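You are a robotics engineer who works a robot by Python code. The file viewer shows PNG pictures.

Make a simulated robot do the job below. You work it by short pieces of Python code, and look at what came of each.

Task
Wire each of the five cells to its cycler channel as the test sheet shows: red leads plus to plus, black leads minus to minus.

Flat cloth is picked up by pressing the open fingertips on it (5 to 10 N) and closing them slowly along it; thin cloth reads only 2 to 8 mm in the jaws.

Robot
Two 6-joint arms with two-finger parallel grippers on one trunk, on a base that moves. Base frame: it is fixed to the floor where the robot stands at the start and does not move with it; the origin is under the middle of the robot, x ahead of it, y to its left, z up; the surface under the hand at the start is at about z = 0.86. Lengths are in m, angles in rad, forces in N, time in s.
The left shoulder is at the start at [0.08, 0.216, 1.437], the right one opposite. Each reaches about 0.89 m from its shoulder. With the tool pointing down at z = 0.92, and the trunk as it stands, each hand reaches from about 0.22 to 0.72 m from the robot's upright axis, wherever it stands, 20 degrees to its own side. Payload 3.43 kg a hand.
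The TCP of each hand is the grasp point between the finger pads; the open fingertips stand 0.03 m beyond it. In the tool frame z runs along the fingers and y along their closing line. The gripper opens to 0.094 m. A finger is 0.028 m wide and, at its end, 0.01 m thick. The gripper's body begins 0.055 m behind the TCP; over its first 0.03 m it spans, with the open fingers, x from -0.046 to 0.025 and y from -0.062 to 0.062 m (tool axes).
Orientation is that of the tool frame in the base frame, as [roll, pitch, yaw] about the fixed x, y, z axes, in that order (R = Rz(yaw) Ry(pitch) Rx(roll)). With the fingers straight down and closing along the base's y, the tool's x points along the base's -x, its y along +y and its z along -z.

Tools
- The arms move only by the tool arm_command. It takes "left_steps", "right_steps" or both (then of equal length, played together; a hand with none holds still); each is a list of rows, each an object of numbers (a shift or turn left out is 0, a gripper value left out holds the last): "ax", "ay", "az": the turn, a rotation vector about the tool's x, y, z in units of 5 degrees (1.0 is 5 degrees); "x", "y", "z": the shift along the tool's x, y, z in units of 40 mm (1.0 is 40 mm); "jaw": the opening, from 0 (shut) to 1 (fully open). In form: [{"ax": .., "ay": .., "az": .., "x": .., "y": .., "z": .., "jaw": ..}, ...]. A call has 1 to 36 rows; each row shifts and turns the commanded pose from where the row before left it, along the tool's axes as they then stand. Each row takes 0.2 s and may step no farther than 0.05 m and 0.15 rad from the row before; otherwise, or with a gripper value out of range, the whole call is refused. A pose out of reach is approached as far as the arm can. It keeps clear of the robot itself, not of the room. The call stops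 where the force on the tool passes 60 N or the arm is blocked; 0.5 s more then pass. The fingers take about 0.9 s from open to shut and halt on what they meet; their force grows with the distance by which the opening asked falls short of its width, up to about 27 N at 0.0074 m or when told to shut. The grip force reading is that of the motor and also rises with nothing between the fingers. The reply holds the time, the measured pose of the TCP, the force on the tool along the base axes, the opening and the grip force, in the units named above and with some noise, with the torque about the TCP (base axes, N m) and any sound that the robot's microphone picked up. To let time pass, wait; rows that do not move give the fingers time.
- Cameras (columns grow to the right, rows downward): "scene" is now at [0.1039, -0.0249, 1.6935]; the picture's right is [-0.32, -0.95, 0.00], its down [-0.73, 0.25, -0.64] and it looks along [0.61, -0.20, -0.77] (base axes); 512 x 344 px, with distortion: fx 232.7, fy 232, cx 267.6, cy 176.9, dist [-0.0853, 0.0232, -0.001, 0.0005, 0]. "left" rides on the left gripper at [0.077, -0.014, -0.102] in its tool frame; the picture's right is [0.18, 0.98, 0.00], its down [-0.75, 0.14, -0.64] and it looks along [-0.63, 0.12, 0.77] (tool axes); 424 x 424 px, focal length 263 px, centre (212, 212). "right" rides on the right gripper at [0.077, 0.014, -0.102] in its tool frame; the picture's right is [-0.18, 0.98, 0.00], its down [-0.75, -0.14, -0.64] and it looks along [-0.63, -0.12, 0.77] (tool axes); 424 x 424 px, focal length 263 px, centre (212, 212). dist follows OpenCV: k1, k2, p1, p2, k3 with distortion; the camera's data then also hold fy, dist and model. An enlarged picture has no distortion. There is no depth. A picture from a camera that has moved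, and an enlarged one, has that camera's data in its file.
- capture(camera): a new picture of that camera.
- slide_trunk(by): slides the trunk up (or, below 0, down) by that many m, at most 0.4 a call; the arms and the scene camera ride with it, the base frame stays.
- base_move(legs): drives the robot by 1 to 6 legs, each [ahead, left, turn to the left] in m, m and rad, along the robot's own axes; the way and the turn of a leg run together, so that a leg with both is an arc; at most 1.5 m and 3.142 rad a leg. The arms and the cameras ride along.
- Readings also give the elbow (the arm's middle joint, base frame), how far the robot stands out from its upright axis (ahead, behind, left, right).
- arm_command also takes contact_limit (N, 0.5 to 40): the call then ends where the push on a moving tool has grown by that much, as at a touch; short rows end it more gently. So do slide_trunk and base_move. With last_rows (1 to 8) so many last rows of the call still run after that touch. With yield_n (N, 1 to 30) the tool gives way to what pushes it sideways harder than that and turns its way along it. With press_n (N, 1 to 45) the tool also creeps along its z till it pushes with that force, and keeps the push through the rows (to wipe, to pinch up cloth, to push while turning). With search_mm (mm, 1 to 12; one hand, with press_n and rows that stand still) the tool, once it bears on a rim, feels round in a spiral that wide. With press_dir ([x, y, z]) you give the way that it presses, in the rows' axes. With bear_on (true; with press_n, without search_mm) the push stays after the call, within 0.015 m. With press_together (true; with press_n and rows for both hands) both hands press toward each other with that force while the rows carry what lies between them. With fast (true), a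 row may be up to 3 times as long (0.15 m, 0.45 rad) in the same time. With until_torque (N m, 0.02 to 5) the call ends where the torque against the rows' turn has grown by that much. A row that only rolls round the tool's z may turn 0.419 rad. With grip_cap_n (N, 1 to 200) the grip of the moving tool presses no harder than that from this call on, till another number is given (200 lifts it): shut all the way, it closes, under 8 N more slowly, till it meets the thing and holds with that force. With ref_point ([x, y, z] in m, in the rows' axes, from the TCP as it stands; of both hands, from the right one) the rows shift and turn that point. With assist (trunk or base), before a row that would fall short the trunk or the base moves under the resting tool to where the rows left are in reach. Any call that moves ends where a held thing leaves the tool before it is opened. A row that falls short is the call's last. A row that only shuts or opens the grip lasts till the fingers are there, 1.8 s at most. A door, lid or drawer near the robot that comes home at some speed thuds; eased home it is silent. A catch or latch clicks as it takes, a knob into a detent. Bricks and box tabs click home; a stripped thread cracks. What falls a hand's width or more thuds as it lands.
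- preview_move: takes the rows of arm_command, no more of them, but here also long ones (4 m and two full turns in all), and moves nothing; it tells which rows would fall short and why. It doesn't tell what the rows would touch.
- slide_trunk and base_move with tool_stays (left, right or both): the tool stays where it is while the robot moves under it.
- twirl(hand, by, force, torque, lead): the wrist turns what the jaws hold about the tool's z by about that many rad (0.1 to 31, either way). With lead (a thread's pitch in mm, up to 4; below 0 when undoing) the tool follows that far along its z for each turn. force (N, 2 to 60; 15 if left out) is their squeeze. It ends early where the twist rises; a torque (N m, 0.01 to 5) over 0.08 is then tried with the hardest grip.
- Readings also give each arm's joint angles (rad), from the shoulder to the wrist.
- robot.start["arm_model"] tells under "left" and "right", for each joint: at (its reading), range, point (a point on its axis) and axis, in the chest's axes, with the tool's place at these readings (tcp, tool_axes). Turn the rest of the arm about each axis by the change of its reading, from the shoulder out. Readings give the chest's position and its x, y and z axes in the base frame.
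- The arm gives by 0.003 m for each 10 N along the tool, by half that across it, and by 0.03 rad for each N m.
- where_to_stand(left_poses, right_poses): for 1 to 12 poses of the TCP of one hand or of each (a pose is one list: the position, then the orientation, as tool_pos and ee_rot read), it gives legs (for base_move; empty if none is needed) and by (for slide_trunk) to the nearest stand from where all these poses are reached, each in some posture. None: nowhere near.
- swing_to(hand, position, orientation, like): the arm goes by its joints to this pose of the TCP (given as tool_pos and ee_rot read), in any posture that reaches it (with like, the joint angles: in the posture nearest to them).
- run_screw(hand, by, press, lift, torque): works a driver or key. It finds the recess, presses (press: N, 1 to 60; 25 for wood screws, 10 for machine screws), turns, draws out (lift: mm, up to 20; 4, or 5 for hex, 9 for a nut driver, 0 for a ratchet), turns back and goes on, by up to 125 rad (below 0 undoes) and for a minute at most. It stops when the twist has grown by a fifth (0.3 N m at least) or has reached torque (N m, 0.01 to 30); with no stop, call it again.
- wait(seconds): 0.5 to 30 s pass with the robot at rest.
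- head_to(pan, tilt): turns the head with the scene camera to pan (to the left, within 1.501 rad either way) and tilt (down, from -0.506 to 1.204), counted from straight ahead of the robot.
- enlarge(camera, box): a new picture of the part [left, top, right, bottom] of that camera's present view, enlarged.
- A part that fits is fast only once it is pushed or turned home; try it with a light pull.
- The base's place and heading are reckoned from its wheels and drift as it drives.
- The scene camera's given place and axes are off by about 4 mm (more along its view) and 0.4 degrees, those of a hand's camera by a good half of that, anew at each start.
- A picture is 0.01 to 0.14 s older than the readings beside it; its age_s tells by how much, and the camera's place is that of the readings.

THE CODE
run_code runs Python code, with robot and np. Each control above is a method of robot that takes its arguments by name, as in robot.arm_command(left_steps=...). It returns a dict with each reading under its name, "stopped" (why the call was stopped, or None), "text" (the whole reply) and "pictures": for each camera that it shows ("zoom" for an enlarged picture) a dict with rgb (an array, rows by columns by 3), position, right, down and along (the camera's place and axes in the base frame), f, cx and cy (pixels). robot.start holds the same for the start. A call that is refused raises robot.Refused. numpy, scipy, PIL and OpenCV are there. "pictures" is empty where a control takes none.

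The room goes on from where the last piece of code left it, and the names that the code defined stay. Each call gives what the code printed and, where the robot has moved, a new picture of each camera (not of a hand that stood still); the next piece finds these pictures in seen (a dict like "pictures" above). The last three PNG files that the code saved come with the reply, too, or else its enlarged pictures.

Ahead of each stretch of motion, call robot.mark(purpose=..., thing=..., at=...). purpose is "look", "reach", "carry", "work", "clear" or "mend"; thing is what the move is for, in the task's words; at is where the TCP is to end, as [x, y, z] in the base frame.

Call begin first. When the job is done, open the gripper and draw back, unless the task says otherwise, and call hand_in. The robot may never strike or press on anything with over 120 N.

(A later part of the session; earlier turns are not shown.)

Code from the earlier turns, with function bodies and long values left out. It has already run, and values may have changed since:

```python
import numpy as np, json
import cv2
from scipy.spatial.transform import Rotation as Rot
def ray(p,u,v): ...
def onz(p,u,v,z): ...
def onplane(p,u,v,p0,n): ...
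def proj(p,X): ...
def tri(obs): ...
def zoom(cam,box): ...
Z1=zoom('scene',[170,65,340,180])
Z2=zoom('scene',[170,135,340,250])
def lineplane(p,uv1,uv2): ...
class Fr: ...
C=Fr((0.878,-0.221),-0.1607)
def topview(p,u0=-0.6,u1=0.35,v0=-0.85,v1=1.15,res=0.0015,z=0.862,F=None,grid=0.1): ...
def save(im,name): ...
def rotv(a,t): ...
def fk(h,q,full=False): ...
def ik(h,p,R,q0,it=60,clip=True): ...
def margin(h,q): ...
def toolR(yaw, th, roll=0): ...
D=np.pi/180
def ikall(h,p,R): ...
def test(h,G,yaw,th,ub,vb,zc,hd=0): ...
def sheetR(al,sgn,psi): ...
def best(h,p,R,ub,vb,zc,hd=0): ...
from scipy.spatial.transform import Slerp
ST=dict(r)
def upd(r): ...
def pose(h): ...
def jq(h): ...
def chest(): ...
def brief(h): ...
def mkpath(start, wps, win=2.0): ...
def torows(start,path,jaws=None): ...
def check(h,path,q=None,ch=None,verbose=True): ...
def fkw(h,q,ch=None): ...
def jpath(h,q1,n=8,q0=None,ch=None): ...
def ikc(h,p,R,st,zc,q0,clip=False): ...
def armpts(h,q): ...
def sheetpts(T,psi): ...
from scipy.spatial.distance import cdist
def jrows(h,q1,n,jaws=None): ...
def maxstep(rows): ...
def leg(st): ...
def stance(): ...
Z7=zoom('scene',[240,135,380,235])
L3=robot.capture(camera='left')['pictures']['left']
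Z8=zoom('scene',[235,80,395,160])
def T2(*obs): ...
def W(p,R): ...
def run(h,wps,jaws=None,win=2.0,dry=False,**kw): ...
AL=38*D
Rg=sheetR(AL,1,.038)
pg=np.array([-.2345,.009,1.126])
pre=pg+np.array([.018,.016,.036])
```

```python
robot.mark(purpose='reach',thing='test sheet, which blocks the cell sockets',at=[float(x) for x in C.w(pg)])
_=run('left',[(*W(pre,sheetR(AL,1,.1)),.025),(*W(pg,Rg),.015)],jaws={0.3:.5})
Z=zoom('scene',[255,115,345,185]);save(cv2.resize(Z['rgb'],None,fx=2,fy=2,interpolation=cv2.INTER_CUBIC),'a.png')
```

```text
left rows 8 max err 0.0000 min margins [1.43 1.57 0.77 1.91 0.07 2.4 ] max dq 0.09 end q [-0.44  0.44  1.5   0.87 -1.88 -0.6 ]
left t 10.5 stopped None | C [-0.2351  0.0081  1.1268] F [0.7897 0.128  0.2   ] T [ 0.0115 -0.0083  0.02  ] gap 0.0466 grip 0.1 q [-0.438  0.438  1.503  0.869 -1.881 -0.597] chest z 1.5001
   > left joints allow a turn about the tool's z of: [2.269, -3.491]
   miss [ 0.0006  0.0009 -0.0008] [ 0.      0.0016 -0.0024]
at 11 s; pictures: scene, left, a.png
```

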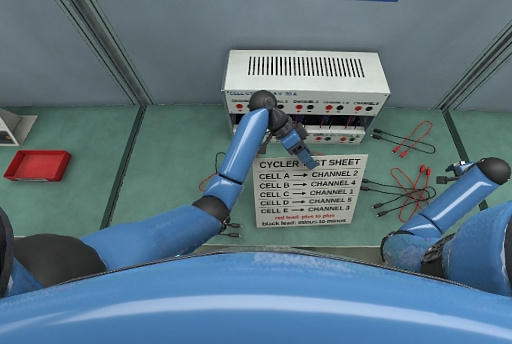

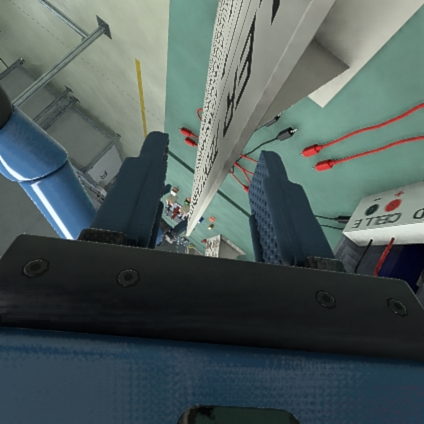

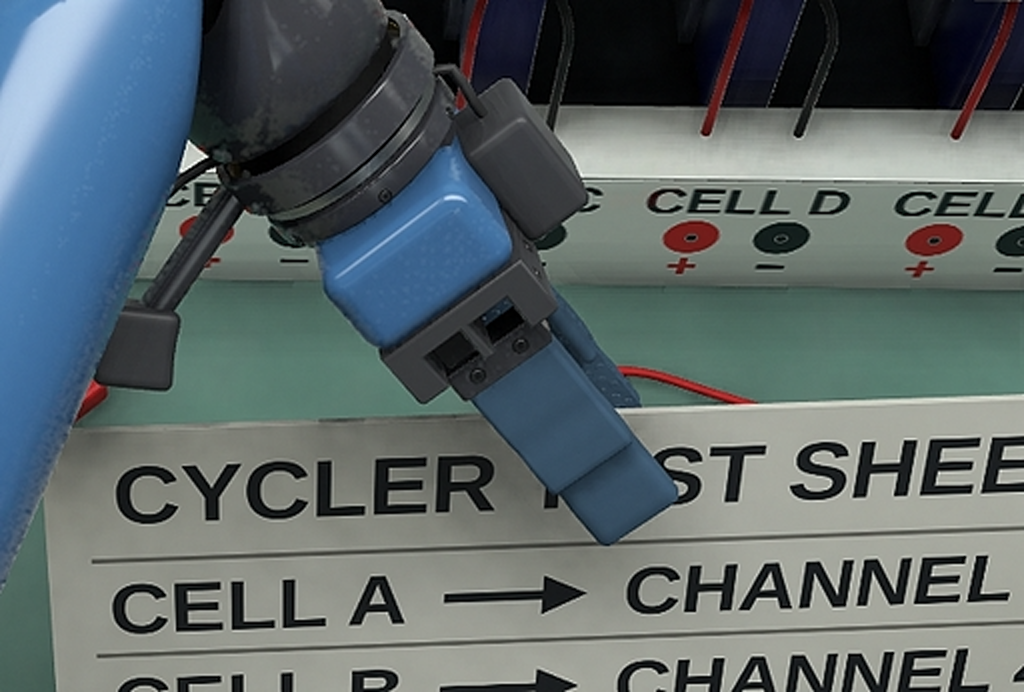

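```python
upd(robot.arm_command(left_steps=[dict(jaw=0)]));brief('left')
PG_SHEET=pose('left')
robot.mark(purpose='carry',thing='test sheet, set aside on the free left end of the bench',at=[float(x) for x in C.w((-.08,.65,1.126))])
p,R=pose('left')
_=run('left',[(p+[0,0,.025],R,.007)],win=1,contact_limit=7)
```

```text
left t 11.5 stopped None | C [-0.2341  0.0074  1.1276] F [-1.3473  0.1868  0.4   ] T [ 0.0165  0.0229 -0.01  ] gap 0.0072 grip 27.1 q [-0.438  0.44   1.499  0.869 -1.881 -0.597] chest z 1.5001
   > left joints allow a turn about the tool's z of: [2.269, -3.491]
left rows 5 max err 0.0000 min margins [1.43 1.6  1.03 1.98 0.09 2.41] max dq 0.01 end q [-0.44  0.46  1.54  0.89 -1.92 -0.55]
left t 13.0 stopped None | C [-0.2348  0.0081  1.1512] F [ 0.0453 -0.9044 -2.9   ] T [ 0.0555 -0.0923 -0.01  ] gap 0.0072 grip 27.5 q [-0.44   0.459  1.553  0.885 -1.925 -0.541] chest z 1.5001
   > left joints allow a turn about the tool's z of: [2.443, -3.491]
   miss [ 0.0007 -0.0007  0.0014] [-0.0023  0.0027 -0.0031]
at 13 s; pictures: scene, left
```

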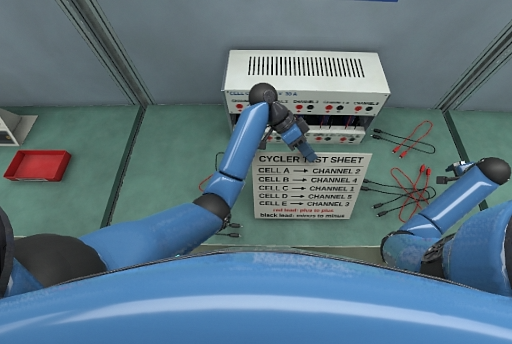

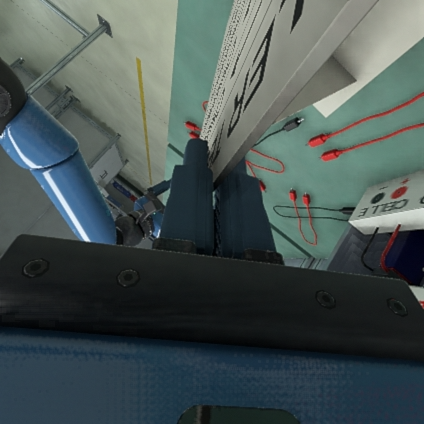

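```python
zs=1.16
sw=[((-.238,.05,zs),18),((-.24,.12,zs),42),((-.24,.21,zs),64),((-.238,.31,zs),79),((-.225,.41,zs),87),((-.17,.53,zs),89),((-.09,.65,zs-.005),89),((-.09,.65,1.133),89)]
wps=[(*W(p,sheetR(AL,1,ps*D)),.028,.11) for p,ps in sw[:-1]]+[(*W(sw[-1][0],sheetR(AL,1,89*D)),.01)]
path,qs=run('left',wps,dry=True)
cp,cR=chest();pg_,Rg_=PG_SHEET
SPt=(C.w(sheetpts((-.234,0,1.125),.038))-pg_)@Rg_
foot=(C.w(np.array([[-.39,.175,.86],[-.377,-.186,.86],[-.183,-.178,.86],[-.196,.182,.86]]))-pg_)@Rg_
for (p,R),q in zip(path,qs):
    A=armpts('left',q)@cR.T+cp;f=C.l(foot@R.T+p)
    print(C.l(p),'arm %.3f'%cdist(A,SPt@R.T+p).min(),'wrist %.2f'%margin('left',q)[4],'back corner',f[2,:2],'front u %.3f'%f[:,0].min())
```

```text
left rows 32 max err 0.0000 min margins [1.1  1.05 0.23 1.98 0.09 2.48] max dq 0.12 end q [ 0.77  0.6   1.25  0.8  -1.61 -0.47]
every row is in reach
[-0.2351  0.0123  1.1521] arm 0.089 wrist 0.09 back corner [-0.1778 -0.1709] front u -0.395
[-0.236   0.0241  1.1546] arm 0.084 wrist 0.11 back corner [-0.1652 -0.1544] front u -0.409
[-0.2372  0.0406  1.1578] arm 0.079 wrist 0.13 back corner [-0.1483 -0.1297] front u -0.425
[-0.2381  0.0578  1.1597] arm 0.076 wrist 0.16 back corner [-0.1318 -0.1024] front u -0.439
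[-0.2387  0.0754  1.16  ] arm 0.075 wrist 0.19 back corner [-0.116  -0.0725] front u -0.450
[-0.2392  0.0932  1.16  ] arm 0.076 wrist 0.22 back corner [-0.1014 -0.0408] front u -0.459
[-0.2397  0.1116  1.16  ] arm 0.077 wrist 0.25 back corner [-0.0884 -0.007 ] front u -0.465
[-0.24   0.133  1.16 ] arm 0.080 wrist 0.27 back corner [-0.0769  0.0311] front u -0.468
[-0.24    0.1574  1.16  ] arm 0.082 wrist 0.30 back corner [-0.0671  0.0735] front u -0.469
[-0.24    0.1824  1.16  ] arm 0.085 wrist 0.32 back corner [-0.0591  0.1173] front u -0.467
[-0.2399  0.2078  1.16  ] arm 0.088 wrist 0.34 back corner [-0.0535  0.1609] front u -0.463
[-0.2395  0.2343  1.16  ] arm 0.089 wrist 0.34 back corner [-0.0499  0.2028] front u -0.457
[-0.239   0.2614  1.16  ] arm 0.088 wrist 0.34 back corner [-0.0476  0.2435] front u -0.451
[-0.2384  0.2885  1.16  ] arm 0.088 wrist 0.34 back corner [-0.0462  0.2841] front u -0.444
[-0.2368  0.3155  1.16  ] arm 0.086 wrist 0.33 back corner [-0.0446  0.3225] front u -0.436
[-0.2338  0.3425  1.16  ] arm 0.084 wrist 0.31 back corner [-0.0422  0.3578] front u -0.427
[-0.2303  0.3694  1.16  ] arm 0.081 wrist 0.29 back corner [-0.0394  0.3919] front u -0.419
[-0.2262  0.3961  1.16  ] arm 0.079 wrist 0.28 back corner [-0.0362  0.4253] front u -0.410
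[-0.2188  0.4219  1.16  ] arm 0.077 wrist 0.26 back corner [-0.0295  0.4554] front u -0.400
[-0.2082  0.4467  1.16  ] arm 0.076 wrist 0.25 back corner [-0.0192  0.482 ] front u -0.388
[-0.1969  0.4714  1.16  ] arm 0.076 wrist 0.24 back corner [-0.0082  0.508 ] front u -0.376
[-0.1856  0.496   1.16  ] arm 0.077 wrist 0.23 back corner [0.0029 0.5341] front u -0.363
[-0.1738  0.5205  1.1599] arm 0.078 wrist 0.24 back corner [0.0144 0.5597] front u -0.351
[-0.1604  0.544   1.1594] arm 0.081 wrist 0.24 back corner [0.0276 0.5838] front u -0.337
[-0.1456  0.5666  1.1585] arm 0.086 wrist 0.26 back corner [0.0425 0.6065] front u -0.322
[-0.1306  0.5892  1.1575] arm 0.091 wrist 0.28 back corner [0.0575 0.629 ] front u -0.307
[-0.1155  0.6117  1.1566] arm 0.097 wrist 0.30 back corner [0.0725 0.6516] front u -0.292
[-0.101   0.6335  1.1554] arm 0.103 wrist 0.33 back corner [0.0871 0.6734] front u -0.277
[-0.0921  0.6468  1.1508] arm 0.109 wrist 0.36 back corner [0.0959 0.6867] front u -0.268
[-0.09    0.65    1.1424] arm 0.112 wrist 0.38 back corner [0.0981 0.6899] front u -0.266
[-0.09    0.65    1.1355] arm 0.115 wrist 0.39 back corner [0.0981 0.6899] front u -0.266
[-0.09   0.65   1.133] arm 0.116 wrist 0.40 back corner [0.0981 0.6899] front u -0.266
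at 13 s; pictures: scene
```

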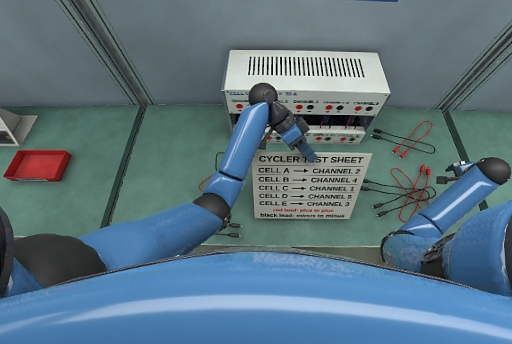

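```python
path,qs=run('left',wps)
if not ST['stopped']:
    p,R=pose('left')
    _=run('left',[(p+[0,0,-.009],R,.003)],win=1,contact_limit=3.5)
```

```text
left rows 32 max err 0.0000 min margins [1.1  1.05 0.23 1.98 0.09 2.48] max dq 0.12 end q [ 0.77  0.6   1.25  0.8  -1.61 -0.47]
left t 19.8 stopped None | C [-0.0908  0.6494  1.1318] F [0.4643 0.8857 0.8   ] T [-0.0414 -0.0574  0.03  ] gap 0.0072 grip 26.8 q [ 0.773  0.604  1.241  0.799 -1.613 -0.473] chest z 1.4977
   > left joints allow a turn about the tool's z of: [2.443, -3.491]
   miss [0.0008 0.0006 0.0012] [ 0.0064 -0.0044  0.0045]
left rows 4 max err 0.0000 min margins [1.1  1.57 1.2  2.06 0.39 2.52] max dq 0.01 end q [ 0.77  0.6   1.23  0.8  -1.6  -0.48]
left t 21.2 stopped stopped in row 4 (left hand): the force on the tool changed by as much as was asked; the commanded pose now lies on the row's line, as far along as the tool got | C [-0.0874  0.6511  1.1265] F [ 0.4428 -0.2321 -0.9   ] T [-0.0542  0.0216 -0.06  ] gap 0.0071 grip 26.8 q [ 0.771  0.606  1.222  0.799 -1.602 -0.483] chest z 1.4977
   > left joints allow a turn about the tool's z of: [2.443, -3.491]
   > stopped in row 4 (left hand): the force on the tool changed by as much as was asked; the commanded pose now lies on the row's line, as far along as the tool got
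   miss [-0.0034 -0.0017 -0.0037] [ 0.0019 -0.0004  0.0021]
at 21 s; pictures: scene, left
```

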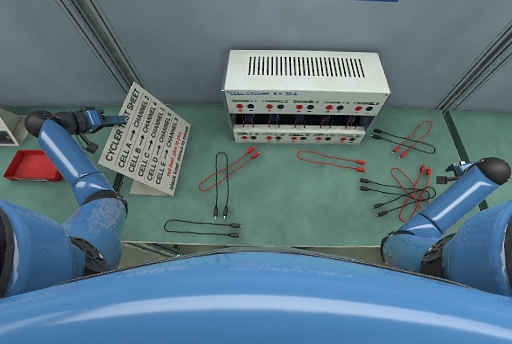

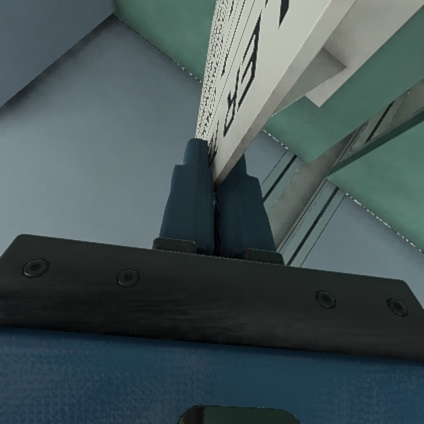

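```python
PG_SHEET2=pose('left')
def show(p,name,k=2): save(cv2.resize(p['rgb'],None,fx=k,fy=k,interpolation=cv2.INTER_CUBIC),name)
S4=robot.capture(camera='scene')['pictures']['scene']
Za=zoom('scene',[222,88,312,149]);Zb=zoom('scene',[300,88,390,149]);show(Za,'a.png');show(Zb,'b.png')
save(topview(S4,v0=-.8,v1=.8,res=.0012,z=.867),'c.png')
```

```text
at 21 s; pictures: a.png, b.png, c.png
```

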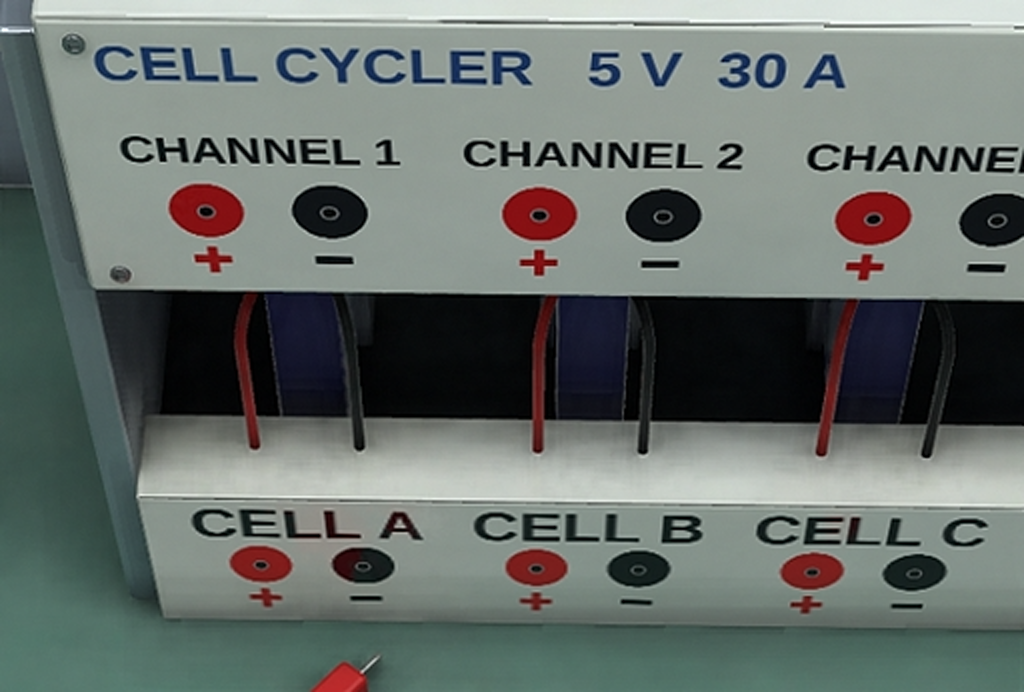

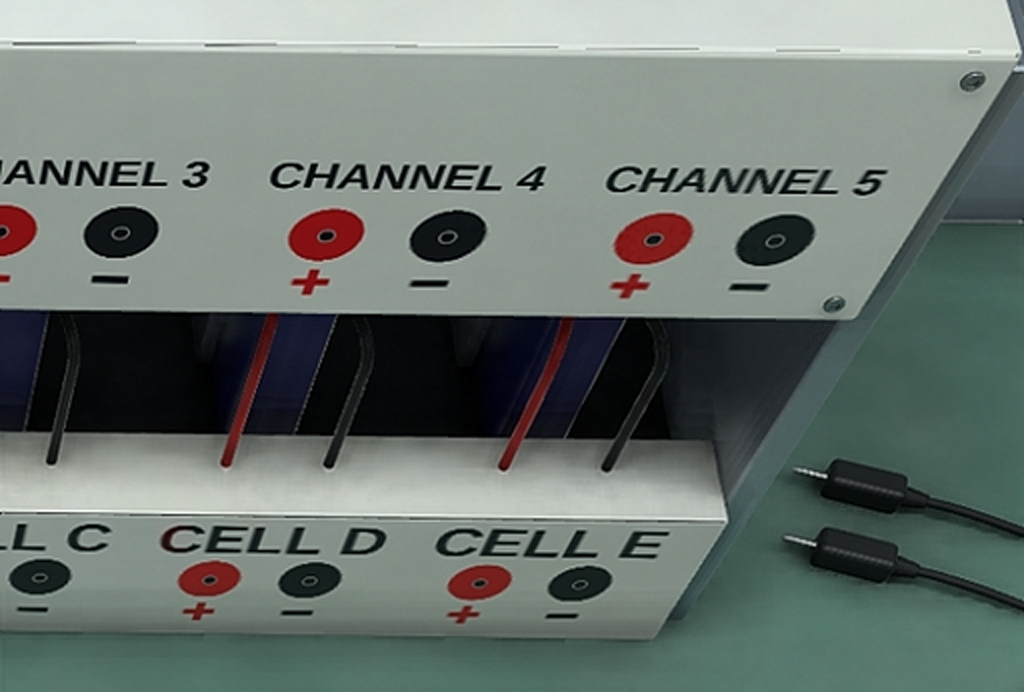

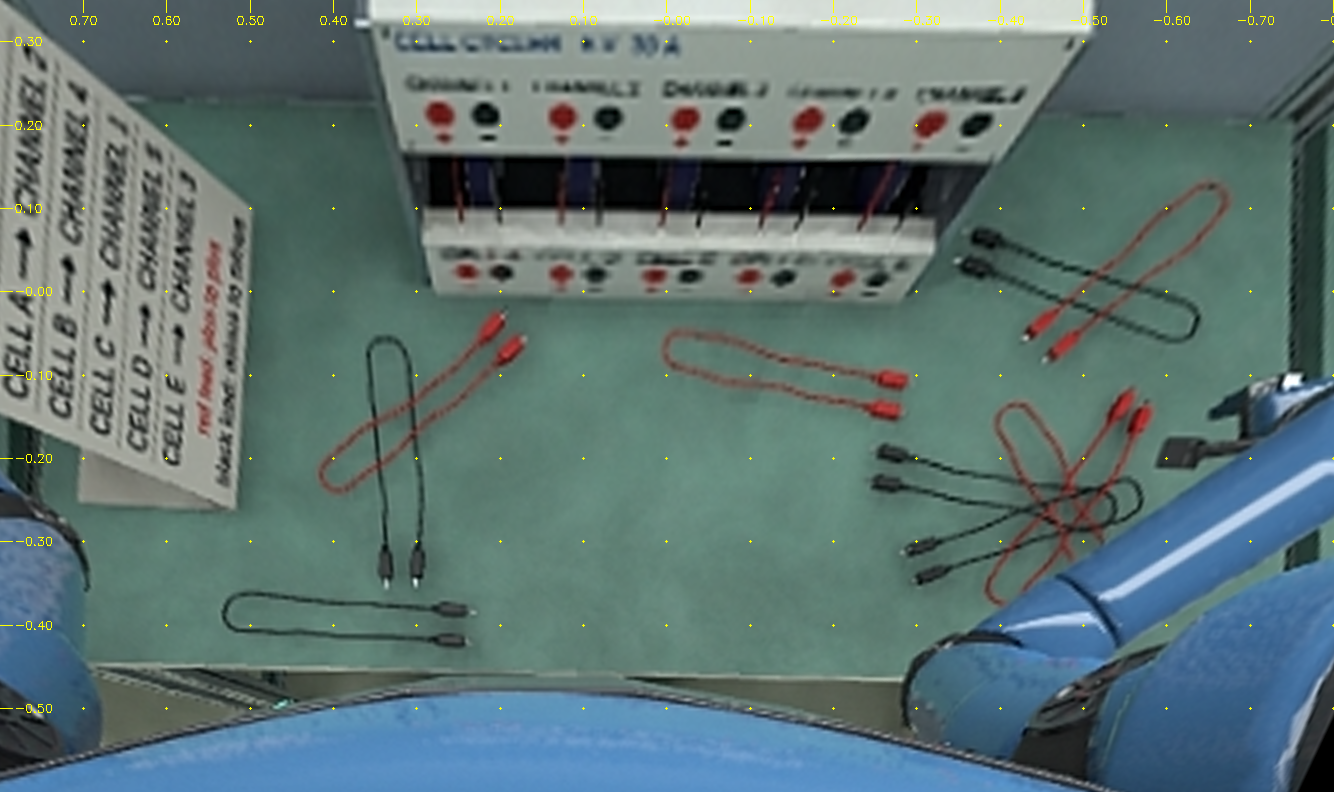

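```python
up=[(Za,206,211),(Za,330,213),(Za,539,215),(Za,663,216),(Za,873,219),(Za,997,220),(Zb,326,236),(Zb,448,237),(Zb,653,239),(Zb,775,241)]
lo=[(Za,261,565),(Za,363,566),(Za,536,568),(Za,638,569),(Za,811,572),(Za,914,573),(Zb,208,579),(Zb,310,581),(Zb,479,583),(Zb,580,584)]
b1=onz(Za,162/2,617/2,.86);b2=onz(Zb,653/2,639/2,.86);print(C.l(b1),C.l(b2))
e=(b1-b2)/np.linalg.norm(b1-b2);n=np.array([e[1],-e[0],0])
for L in (up,lo): print(np.array([C.l(onplane(p,u/2,v/2,b1,n)) for p,u,v in L]).T)
TH=24*D
st=stance();print(st)
for nm,G,yaw in [('Lb2a',(-.32,.30,.868),180*D),('Lb2b',(-.32,.337,.868),180*D),('Lb2a-10',(-.32,.30,.868),-170*D),('Lb2a+10',(-.32,.30,.868),170*D),('Lb1a',(-.38,.265,.868),-93*D),('Lb1b',(-.415,.265,.868),-93*D),('Lra',(-.05,.22,.868),-42*D),('B-',(-.03,.09,.897),0),('A+',(-.03,.24,.897),0)]:
    print(nm,[ (lambda q: None if q is None else (q.round(2),margin('left',q).min().round(2)))(test('left',G,yaw,TH,st[0],st[1],zc_,st[2])) for zc_ in (1.5,1.46)])
Zc=zoom('scene',[195,185,255,245]);show(Zc,'a.png',1.5)
```

```text
[0.0001 0.2781 0.86  ] [-0.0109 -0.2839  0.86  ]
[[-0.0008 -0.0016 -0.0029 -0.0037 -0.005  -0.0058 -0.0072 -0.0079 -0.0093
  -0.0101]
 [ 0.2346  0.1942  0.126   0.0857  0.0173 -0.0229 -0.0914 -0.1319 -0.1999
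  -0.2404]
 [ 1.0941  1.0939  1.0943  1.0946  1.0945  1.0948  1.0943  1.0946  1.0949
   1.0947]]
[[-0.0008 -0.0016 -0.0029 -0.0037 -0.005  -0.0058 -0.0071 -0.008  -0.0093
  -0.0101]
 [ 0.2344  0.194   0.1257  0.0855  0.0173 -0.0232 -0.0911 -0.1323 -0.2003
  -0.2408]
 [ 0.8972  0.8975  0.8979  0.8982  0.8978  0.8981  0.8982  0.8978  0.8981
   0.8984]]
[-0.6919  0.1324 -0.0053]
Lb2a [None, None]
Lb2b [None, None]
Lb2a-10 [(array([-0.08,  0.09,  1.38,  0.11, -1.88, -2.87]), np.float64(0.13)), (array([-0.08,  0.08,  1.53,  0.11, -2.01, -2.86]), np.float64(0.0))]
Lb2a+10 [None, None]
Lb1a [(array([ 0.05, -0.31,  1.78,  0.42, -1.52, -1.7 ]), np.float64(0.49)), (array([ 0.05, -0.33,  1.92,  0.42, -1.63, -1.65]), np.float64(0.38))]
Lb1b [(array([ 0.05, -0.41,  1.85,  0.42, -1.49, -1.71]), np.float64(0.51)), (array([ 0.05, -0.43,  1.99,  0.42, -1.6 , -1.67]), np.float64(0.4))]
Lra [(array([-0.13,  0.48,  0.82,  0.28, -0.97, -0.72]), np.float64(0.78)), (array([-0.13,  0.43,  1.03,  0.26, -1.12, -0.67]), np.float64(0.88))]
B- [(array([-0.48,  0.74,  0.45, -0.26, -0.83,  0.63]), np.float64(0.41)), (array([-0.48,  0.63,  0.78, -0.22, -1.05,  0.56]), np.float64(0.75))]
A+ [(array([-0.21,  0.46,  0.96, -0.1 , -1.  ,  0.25]), np.float64(0.92)), (array([-0.21,  0.43,  1.13, -0.1 , -1.15,  0.24]), np.float64(0.86))]
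at 21 s; pictures: a.png
```

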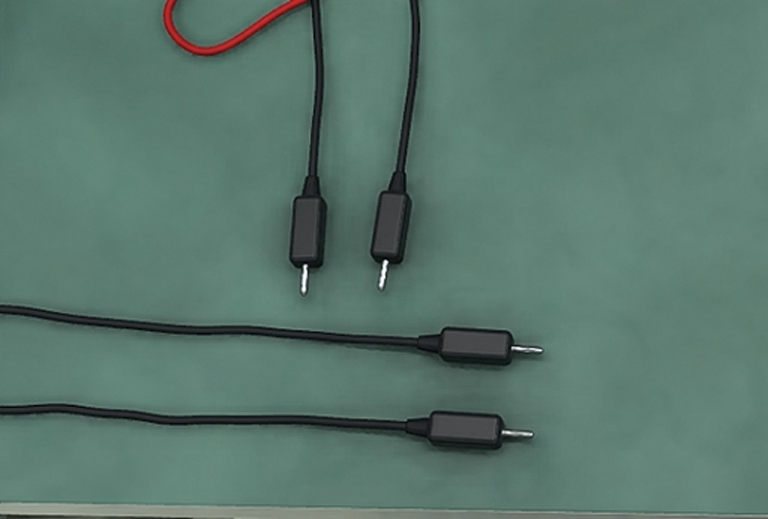

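```python
o=C.w((-.0054,-.003,0));C=Fr(o[:2],C.yaw-.0195)
SHEET_HOME=(C.l(PG_SHEET[0]),C.R.T@PG_SHEET[1]);SHEET_PARK=(C.l(PG_SHEET2[0]),C.R.T@PG_SHEET2[1]);print(SHEET_HOME[0],SHEET_PARK[0],stance())
SOCK={}
for i in range(5):
    for s,dv in (('+',.02),('-',-.02)):
        SOCK['ABCDE'[i]+s]=np.array([0,.216-.108*i+dv,.898]);SOCK['12345'[i]+s]=np.array([0,.216-.108*i+dv,1.094])
def pl(p,tip,back,k=1.):
    a=C.l(onz(p,tip[0]/k,tip[1]/k,.868));b=C.l(onz(p,back[0]/k,back[1]/k,.868));d=a-b
    return a,np.arctan2(d[1],d[0]),np.linalg.norm(d)
for t,b in [((304,294),(312,176)),((382,290),(400,172)),((543,350),(418,342)),((534,434),(407,426))]:
    a,y,l=pl(Zc,t,b,1.5);print(a,y/D,l)
tasks=[('left','Lb2a',(-.315,.298,.868),174),('left','Lb2b',(-.315,.333,.868),178),('left','Lb1a',(-.38,.258,.868),-93),('left','Lb1b',(-.415,.258,.868),-93),('left','Lra',(-.045,.22,.868),-42),
('right','Mr',(-.1,-.26,.868),-92),('right','Rb1',(-.19,-.275,.868),78),('right','Rb2',(-.335,-.325,.868),110),('right','Rr1',(-.135,-.545,.868),-30),('right','Rr2',(-.365,-.52,.868),-155),
('left','A+',SOCK['A+']-[.03,0,0],0),('left','B-',SOCK['B-']-[.03,0,0],0),('right','B+',SOCK['B+']-[.03,0,0],0),('right','1+',SOCK['1+']-[.03,0,0],0),('left','4-',SOCK['4-']-[.03,0,0],0),('left','1+',SOCK['1+']-[.08,0,0],0),('left','2+',SOCK['2+']-[.08,0,0],0),('right','4-',SOCK['4-']-[.08,0,0],0),('right','5-',SOCK['5-']-[.08,0,0],0)]
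for h,nm,G,yaw in tasks:
    print(h,nm,[ (lambda q: None if q is None else float(margin(h,q).min().round(2)))(test(h,G,yaw*D,TH,ub,0.0,zc_)) for ub in (-.66,-.685) for zc_ in (1.5,1.47)])
```

```text
[-0.2289  0.006   1.1276] [-0.0947  0.6524  1.1265] [-0.689   0.122   0.0142]
[-0.3605  0.3305  0.868 ] -177.22183156268824 0.055832584868772
[-0.358   0.2954  0.868 ] 177.04282345670896 0.056039170023748044
[-0.3841  0.221   0.868 ] -92.70878489513773 0.05612794068273976
[-0.4211  0.2226  0.868 ] -92.58580026493217 0.0559726228608708
left Lb2a [0.12, 0.03, 0.14, 0.04]
left Lb2b [0.13, 0.04, 0.15, 0.05]
left Lb1a [0.28, 0.2, 0.29, 0.2]
left Lb1b [0.27, 0.19, 0.28, 0.19]
left Lra [0.9, 0.79, 0.79, 0.84]
right Mr [0.6, 0.49, 0.66, 0.55]
right Rb1 [0.47, 0.37, 0.5, 0.4]
right Rb2 [0.17, 0.08, 0.19, 0.09]
right Rr1 [1.0, 0.93, 0.88, 0.97]
right Rr2 [0.38, 0.28, 0.38, 0.28]
left A+ [0.93, 0.83, 0.97, 0.87]
left B- [0.94, 0.84, 0.93, 0.88]
right B+ [None, 0.43, None, None]
right 1+ [0.54, 0.62, None, 0.32]
left 4- [0.48, 0.4, 0.54, 0.46]
left 1+ [0.27, 0.18, 0.3, 0.21]
left 2+ [0.27, 0.19, 0.3, 0.22]
right 4- [0.27, 0.19, 0.3, 0.22]
right 5- [0.27, 0.18, 0.3, 0.21]
at 21 s; pictures: none, as the robot has not moved
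```

```python
Zd=zoom('scene',[335,145,395,205]);show(Zd,'a.png',1.5)
def run2(d,jaws=None,win=2.0,dry=False,delay=None,**kw):
    rows={};paths={}
    for h,wps in d.items():
        s=pose(h);path,tw=mkpath(s,wps,win);qs,es=check(h,path);assert dry or es.max()<.002,es
        J={}
        for t,j in (jaws or {}).get(h,{}).items(): J[int(min(len(path)-1,max(0,round(np.interp(t,np.arange(len(tw)),tw))-1)))]=j
        rows[h]=[dict(x=0.)]*(delay or {}).get(h,0)+torows(s,path,J);paths[h]=path
        ms=maxstep(torows(s,path));assert ms[0]<=.05 and ms[1]<=.15,ms
    n=max(len(r) for r in rows.values())
    for h in rows: rows[h]=rows[h]+[dict(x=0.)]*(n-len(rows[h]))
    if dry:
        print(n,robot.preview_move(**{h+'_steps':rows[h][:36] for h in rows})['text']);return paths
    for i in range(0,n,36):
        upd(robot.arm_command(**{h+'_steps':rows[h][i:i+36] for h in rows},**kw))
        if ST['stopped']:break
    for h in rows: brief(h)
    return paths
```

```text
at 21 s; pictures: a.png
```

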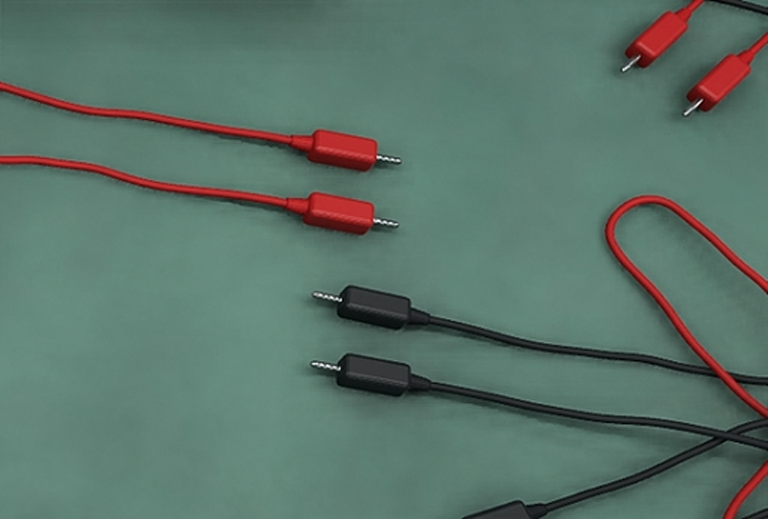

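```python
ZT=.860;HP=.0075;LP=.014
def dirv(y): return np.array([np.cos(y),np.sin(y),0])
def plugF(p,tip,back,k=1.):
    a,y,l=pl(p,tip,back,k);F=a-dirv(y)*LP;F[2]=ZT+HP;return F,y
for t,b in [((401,160),(291,141)),((399,224),(287,204)),((312,294),(430,321)),((310,365),(430,386))]:
    F,y=plugF(Zd,t,b,1.5);print(F,y/D)
F,y=plugF(Zd,(401,160),(291,141),1.5)
def graspT(F,y,dz=0,back=.028,th=None):
    th=TH if th is None else th
    p=np.array(F)-dirv(y)*back;p[2]=ZT+.03*np.cos(th)+.014*np.sin(th)+dz
    return p,toolR(y,th)
ph,Rh=graspT(F,y,.04);PLUG=(F,y)
p,R=pose('left');pl_=C.l(p);Rl=C.R.T@R
pL,RL=graspT((-.14,.30,0),-42*D,.13)
d={'left':[(*W(pl_-.05*Rl[:,2]+[0,0,.02],Rl),.02),(*W((-.16,.56,1.21),sheetR(AL,1,75*D)),.035),(*W((-.17,.42,1.12),toolR(-42*D,TH)),.035),(*W(pL,RL),.035)],
   'right':[(*W(ph+[0,-.02,.04],Rh),.03),(*W(ph,Rh),.02)]}
P=run2(d,dry=True)
SPk=C.l(SPt@PG_SHEET2[1].T+PG_SHEET2[0])
def handpts(p,R,gap=.047):
    pts=[[x,y*(gap/2+.01),z] for x in(-.014,.014) for y in(-1,1) for z in(.03,0,-.03)]+[[x,y,z] for x in(-.046,.025) for y in(-.06,0,.06) for z in(-.055,-.09)]+[[.09,0,-.095],[.065,0,-.095]]
    return np.array(pts)@R.T+p
qs,_=check('left',P['left']);cp,cR=chest()
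print([ (round(cdist(C.l(handpts(p,R)),SPk).min(),3),round(cdist(C.l(armpts('left',q)@cR.T+cp),SPk).min(),3)) for (p,R),q in zip(P['left'],qs)])
```

```text
[-0.1004 -0.2857  0.8675] -100.60629422626795
[-0.1372 -0.2784  0.8675] -100.80884159760012
[-0.1827 -0.2563  0.8675] 76.18141194392163
[-0.2199 -0.2497  0.8675] 79.86600803563292
left rows 19 max err 0.0018 min margins [1.04 1.26 0.63 1.96 0.   2.14] max dq 0.1 end q [ 0.07  0.11  1.79  0.3  -1.61 -0.76]
right rows 15 max err 0.0000 min margins [0.94 1.42 0.81 2.44 0.46 1.34] max dq 0.11 end q [ 0.18  0.56  0.84 -0.42 -1.42  1.66]
19 every row is in reach
left rows 19 max err 0.0018 min margins [1.04 1.26 0.63 1.96 0.   2.14] max dq 0.1 end q [ 0.07  0.11  1.79  0.3  -1.61 -0.76]
[(np.float64(0.026), np.float64(0.12)), (np.float64(0.03), np.float64(0.129)), (np.float64(0.027), np.float64(0.14)), (np.float64(0.028), np.float64(0.15)), (np.float64(0.02), np.float64(0.156)), (np.float64(0.034), np.float64(0.16)), (np.float64(0.064), np.float64(0.167)), (np.float64(0.078), np.float64(0.173)), (np.float64(0.081), np.float64(0.178)), (np.float64(0.088), np.float64(0.185)), (np.float64(0.101), np.float64(0.195)), (np.float64(0.118), np.float64(0.209)), (np.float64(0.137), np.float64(0.225)), (np.float64(0.153), np.float64(0.241)), (np.float64(0.164), np.float64(0.252)), (np.float64(0.174), np.float64(0.261)), (np.float64(0.183), np.float64(0.27)), (np.float64(0.19), np.float64(0.276)), (np.float64(0.192), np.float64(0.278))]
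at 21 s; pictures: scene
```

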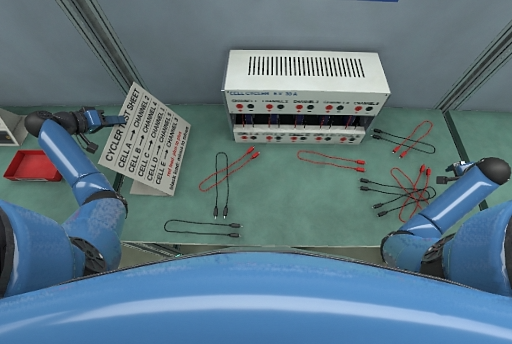

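```python
def mix(Ra,Rb,t): return Slerp([0,1],Rot.from_matrix([Ra,Rb]))(t).as_matrix()
d['left']=[(*W(pl_-.055*Rl[:,2]+[0,0,.025],Rl),.02),(*W((-.13,.57,1.2),mix(Rl,toolR(-20*D,35*D),.4)),.035),(*W((-.13,.42,1.1),toolR(-30*D,30*D)),.035),(*W(pL,RL),.035)]
path,_=mkpath(pose('left'),d['left']);qs,es=check('left',path)
cl=[round(float(cdist(C.l(handpts(p,R)),SPk).min()),3) for (p,R) in path];print(cl)
assert es.max()<.001 and min(cl)>.018
robot.mark(purpose='clear',thing='test sheet',at=[float(x) for x in C.w(pL)])
upd(robot.arm_command(left_steps=[dict(jaw=.5)]))
robot.mark(purpose='reach',thing='red lead for cell B plus',at=[float(x) for x in C.w(graspT(F,y)[0])])
P=run2(d,jaws={'right':{0.2:.29},'left':{2:.29}})
Hh=zoom('right',[122,20,302,200]);show(Hh,'a.png',2)
```

```text
left rows 18 max err 0.0000 min margins [1.04 1.26 0.71 2.04 0.17 2.24] max dq 0.12 end q [ 0.07  0.11  1.79  0.3  -1.61 -0.76]
[0.026, 0.03, 0.026, 0.031, 0.03, 0.026, 0.046, 0.07, 0.079, 0.086, 0.102, 0.119, 0.136, 0.151, 0.165, 0.178, 0.188, 0.192]
left rows 18 max err 0.0000 min margins [1.04 1.26 0.71 2.04 0.17 2.24] max dq 0.12 end q [ 0.07  0.11  1.79  0.3  -1.61 -0.76]
right rows 15 max err 0.0000 min margins [0.94 1.42 0.81 2.44 0.46 1.34] max dq 0.11 end q [ 0.18  0.56  0.84 -0.42 -1.42  1.66]
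left t 26.3 stopped None | C [-0.1618  0.3172  1.0241] F [ 0.0805  0.1163 -0.1   ] T [0.0098 0.0018 0.01  ] gap 0.027 grip 0.1 q [ 0.068  0.108  1.794  0.304 -1.606 -0.763] chest z 1.4977
   > left joints allow a turn about the tool's z of: [2.094, -3.665]
   > right joints allow a turn about the tool's z of: [1.222, -4.538]
right t 26.3 stopped None | C [-0.097  -0.2588  0.9332] F [ 0.2685 -0.3577  0.5   ] T [-0.0018  0.0098 -0.03  ] gap 0.0276 grip 0.1 q [ 0.182  0.553  0.848 -0.421 -1.424  1.658] chest z 1.4977
   > left joints allow a turn about the tool's z of: [2.094, -3.665]
   > right joints allow a turn about the tool's z of: [1.222, -4.538]
at 26 s; pictures: scene, right, left, a.png
```

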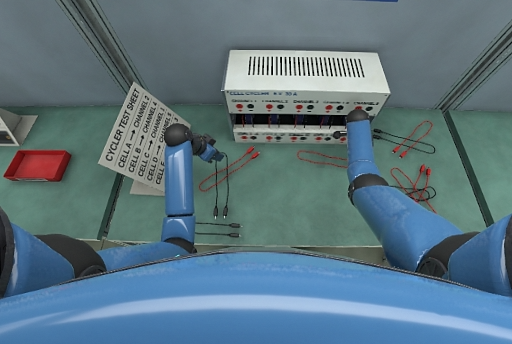

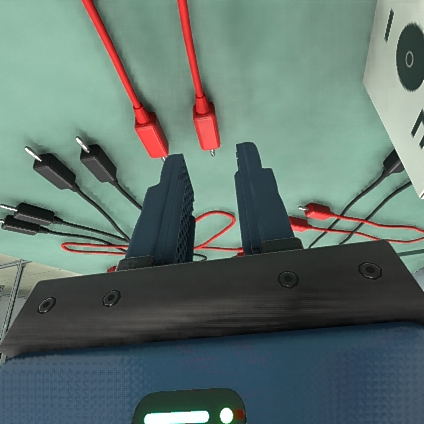

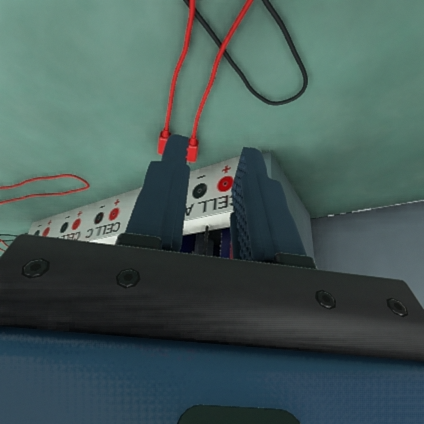

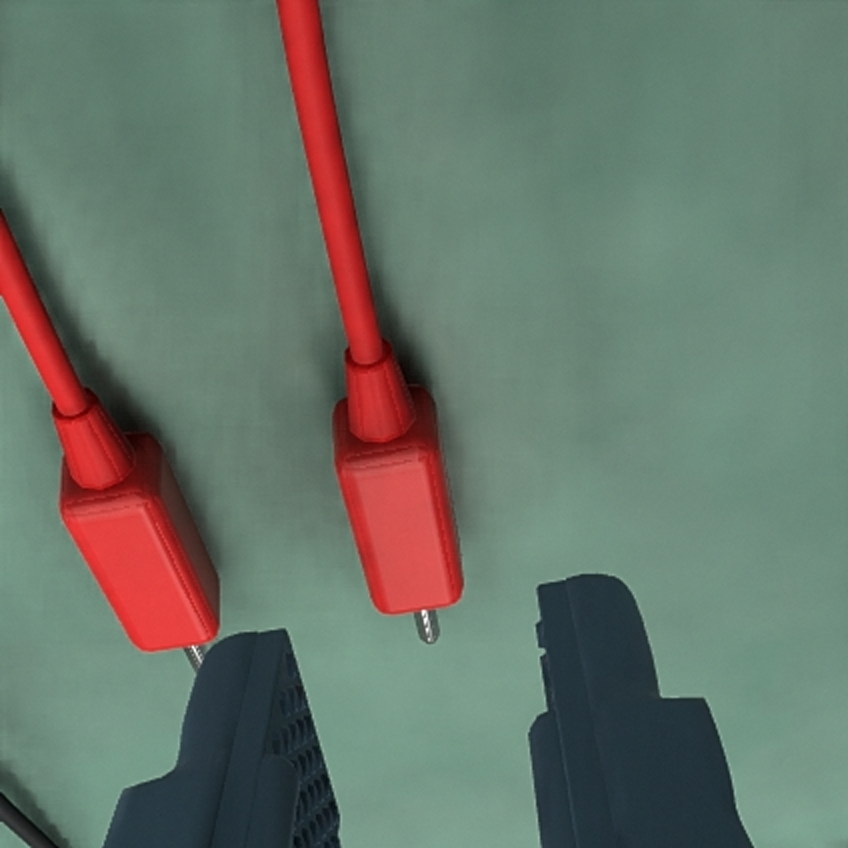

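```python
from scipy.optimize import minimize
DIM=dict(Lb=.032,W=.015,rc=.0022,Lr=.010,r1=.0045,r2=.003,LP=.014,rp=.0017)
_s=np.array([[np.cos(a)*np.cos(b),np.sin(a)*np.cos(b),np.sin(b)] for a in np.arange(0,2*np.pi,np.pi/6) for b in(-1.57,-1.05,-.52,0,.52,1.05,1.57)])
_c=np.array([[0,np.cos(a),np.sin(a)] for a in np.arange(0,2*np.pi,np.pi/8)])
def parts(dm=None):
    m=dm or DIM;h=m['W']/2-m['rc']
    body=np.vstack([np.array([x,y,z])+m['rc']*_s for x in(-m['rc'],-m['Lb']+m['rc']) for y in(-h,h) for z in(-h,h)])
    rel=np.vstack([_c*m['r1']+[-m['Lb'],0,0],_c*m['r2']+[-m['Lb']-m['Lr'],0,0]])
    pin=np.vstack([_c*m['rp'],_s*m['rp']+[m['LP']-m['rp'],0,0]])
    return [body,rel,pin]
def hulls(p,Fw,Rw,dm=None):
    return [cv2.convexHull(proj(p,P@Rw.T+Fw).astype(np.float32))[:,0] for P in parts(dm)]
def maskof(shape,H,ss=3,box=None):
    x0,y0,x1,y1=box
    m=np.zeros(((y1-y0)*ss,(x1-x0)*ss),np.uint8)
    for h in H: cv2.fillConvexPoly(m,np.round(((h-[x0,y0]+PIX)*ss-.5)*16).astype(np.int32),255,cv2.LINE_8,4)
    return cv2.resize(m,(x1-x0,y1-y0),interpolation=cv2.INTER_AREA)/255.
PIX=0.0  # picture coordinates: 0 = edge of the first pixel
def plugprob(rgb):
    f=cv2.GaussianBlur(rgb.astype(np.float32),(0,0),.7)+8
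    R,G,B=f[...,0],f[...,1],f[...,2]
    gr=(G-R)/G;fing=(B-G)/G
    P=1/(1+np.exp((gr-.11)/.025))
    isf=(fing>.06)&((B-R)/B>.2)
    P[isf]=0.5
    return P
def fitplug(p,F,y,free=(0,1,3),P=None,dm=None,fitdims=(),pr=(0,0)):
    P=plugprob(p['rgb']) if P is None else P;dm=dict(dm or DIM)
    x0=np.array([F[0],F[1],F[2],y,pr[0],pr[1]]);sc=np.array([.002,.002,.002,.05,.05,.08])
    def RR(x): return C.R@Rot.from_euler('xyz',[x[5],x[4],x[3]]).as_matrix()
    H=np.vstack(hulls(p,C.w(x0[:3]),RR(x0),dm));m=int(.35*np.ptp(H,axis=0).max())+6;hh,ww=P.shape
    box=(max(0,int(H[:,0].min())-m),max(0,int(H[:,1].min())-m),min(ww,int(H[:,0].max())+m),min(hh,int(H[:,1].max())+m))
    Pb=P[box[1]:box[3],box[0]:box[2]]-.5
    def un(v):
        x=x0.copy();x[list(free)]+=v[:len(free)]*sc[list(free)];d=dict(dm)
        for i,k in enumerate(fitdims): d[k]=dm[k]+v[len(free)+i]*.0007
        if 'W' in fitdims and 2 not in free: x[2]=ZT+d['W']/2
        return x,d
    def cost(v):
        x,d=un(v);return -(maskof(P.shape,hulls(p,C.w(x[:3]),RR(x),d),box=box)*Pb).sum()
    n=len(free)+len(fitdims);v=np.zeros(n)
    for s in(2,.6): v=minimize(cost,v,method='Nelder-Mead',options=dict(initial_simplex=v+np.vstack([np.zeros(n),s*np.eye(n)]),xatol=.01,fatol=.05,maxfev=250*n)).x
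    x,d=un(v);M=maskof(P.shape,hulls(p,C.w(x[:3]),RR(x),d),box=box)
    return x,d,((M*Pb).sum()/M.sum()+.5),hulls(p,C.w(x[:3]),RR(x),d)
def overlay(p,H,name,k=2,pts=(),crop=None):
    im=cv2.resize(p['rgb'],None,fx=k,fy=k,interpolation=cv2.INTER_CUBIC)
    for h in H: cv2.polylines(im,[np.round(((h+PIX)*k-.5)*16).astype(np.int32)],True,(255,255,0),1,cv2.LINE_AA,4)
    for q in pts: cv2.drawMarker(im,tuple(int(round(t)) for t in (np.array(q)+PIX)*k-.5),(0,255,255),cv2.MARKER_CROSS,11,1)
    if crop is not None: im=im[crop[1]:crop[3],crop[0]:crop[2]]
    if name: save(im,name)
    return im
x,dm,q,H=fitplug(Hh,F,y,fitdims=('Lb','W','rc','Lr','r1','r2','LP'));print(x,F,x[3]/D,{k:round(v,4) for k,v in dm.items()},q)
p,R=pose('right');g=ST['right_finger_gap']
fp=np.array([[.014,s*g/2,.03] for s in(-1,1)]+[[-.014,s*g/2,.03] for s in(-1,1)])@R.T+p
overlay(Hh,H,'a.png',2,proj(Hh,fp))
```

```text
[-0.1063 -0.2918  0.8677 -1.7831  0.      0.    ] [-0.1004 -0.2857  0.8675] -102.16691325115285 {'Lb': np.float64(0.0379), 'W': np.float64(0.0155), 'rc': np.float64(0.0056), 'Lr': np.float64(0.0297), 'r1': np.float64(0.0032), 'r2': np.float64(0.0021), 'LP': np.float64(0.002), 'rp': 0.0017} 0.9692581925083165
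at 26 s; pictures: a.png
```

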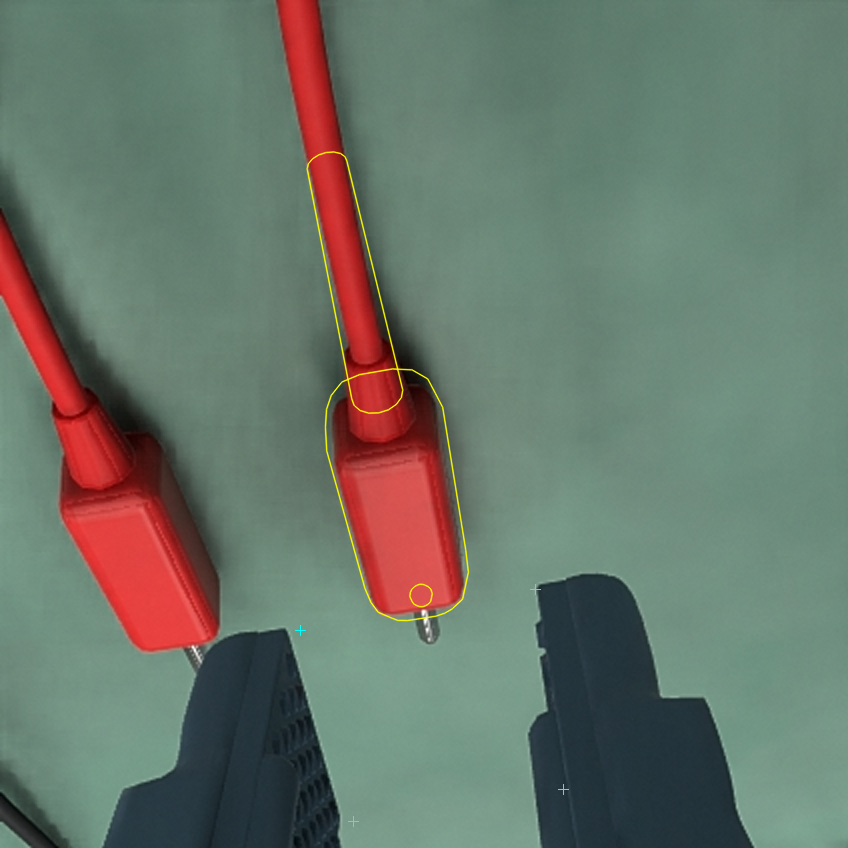

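```python
def sig(x): return 1/(1+np.exp(-np.clip(x,-30,30)))
def plugprob(rgb,col='red'):
    f=cv2.GaussianBlur(rgb.astype(np.float32),(0,0),.6)+6
    R,G,B=f[...,0],f[...,1],f[...,2]
    if col=='red':
        P=sig(((R-G)/(R+G)-.2)/.04)
    else:
        P=sig((.12-(G-R)/G)/.02)*sig((.15-(R-G)/(R+G))/.03)*sig((150-G)/10)
    isf=((B-G)/G>.06)&((B-R)/B>.2)
    P[isf]=0.5
    return P
Pm=plugprob(Hh['rgb'])
_parts=parts
def parts(dm=None,pin=False):
    return _parts(dm)[:2]
x,dm,q,H=fitplug(Hh,F,y,P=Pm,fitdims=('Lb','W','rc','r1'));print(x,F,x[3]/D,{k:round(v,4) for k,v in dm.items()},q)
Rp=C.R@Rot.from_euler('z',x[3]).as_matrix()
overlay(Hh,H,'a.png',2,proj(Hh,np.array([[.012,0,0],[.014,0,0],[.016,0,0]])@Rp.T+C.w(x[:3])),crop=(250,300,600,700))
```

```text
[-0.1067 -0.2914  0.8669 -1.7938  0.      0.    ] [-0.1004 -0.2857  0.8675] -102.7794516813135 {'Lb': np.float64(0.035), 'W': np.float64(0.0138), 'rc': np.float64(0.0042), 'Lr': 0.01, 'r1': np.float64(0.0042), 'r2': 0.003, 'LP': 0.014, 'rp': 0.0017} 0.9730948095937111
at 26 s; pictures: a.png
```

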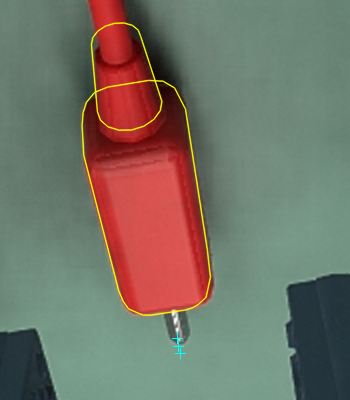

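```python
def TT(*obs):
    X,res=tri([(p,u/k,v/k) for p,u,v,k in obs]);return C.l(X),res
print('tip',TT((Hh,429,636,2),(Zd,400,160,1.5)));print('relief',TT((Hh,367,356,2),(Zd,291,141,1.5)));print('relief2',TT((Hh,74,405,2),(Zd,287,204,1.5)))
ZT=.866
DIM.update(Lb=.031,W=.014,rc=.002,r1=.004,r2=.003,Lr=.01)
x0=np.array([-.105,-.284,ZT+.007])
x,dm,q,H=fitplug(Hh,x0,-101*D,P=Pm,fitdims=('Lb','W'));print(x,x[3]/D,{k:round(v,4) for k,v in dm.items()},q)
Rp=C.R@Rot.from_euler('z',x[3]).as_matrix()
a=overlay(Hh,H,None,3,proj(Hh,np.array([[.012,0,0],[.014,0,0],[.016,0,0]])@Rp.T+C.w(x[:3])),crop=(450,480,750,1000))
x2,dm2,q,H=fitplug(Zd,x0,-101*D,P=plugprob(Zd['rgb']),fitdims=('Lb','W'));print(x2,x2[3]/D,{k:round(v,4) for k,v in dm2.items()},q)
Rp=C.R@Rot.from_euler('z',x2[3]).as_matrix()
b=overlay(Zd,H,None,5,proj(Zd,np.array([[.012,0,0],[.014,0,0],[.016,0,0]])@Rp.T+C.w(x2[:3])),crop=(900,330,1400,850))
save(np.hstack([a,b]),'a.png')
```

```text
tip (array([-0.1065, -0.2959,  0.8732]), [array([1.4, 1.4]), array([-0.6,  0.5])])
relief (array([-0.0958, -0.2433,  0.8739]), [array([-2. , -2.7]), array([ 0.9, -0.5])])
relief2 (array([-0.1309, -0.2371,  0.8717]), [array([-2.4, -3.2]), array([ 1.1, -0.5])])
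[-0.1044 -0.2839  0.8724 -1.7863  0.      0.    ] -102.34529237340475 {'Lb': np.float64(0.0303), 'W': np.float64(0.0127), 'rc': 0.002, 'Lr': 0.01, 'r1': 0.004, 'r2': 0.003, 'LP': 0.014, 'rp': 0.0017} 0.9802646233232042
[-0.1035 -0.2837  0.8725 -1.7672  0.      0.    ] -101.25435379678213 {'Lb': np.float64(0.0321), 'W': np.float64(0.013), 'rc': 0.002, 'Lr': 0.01, 'r1': 0.004, 'r2': 0.003, 'LP': 0.014, 'rp': 0.0017} 0.9739636974004736
at 26 s; pictures: a.png
```

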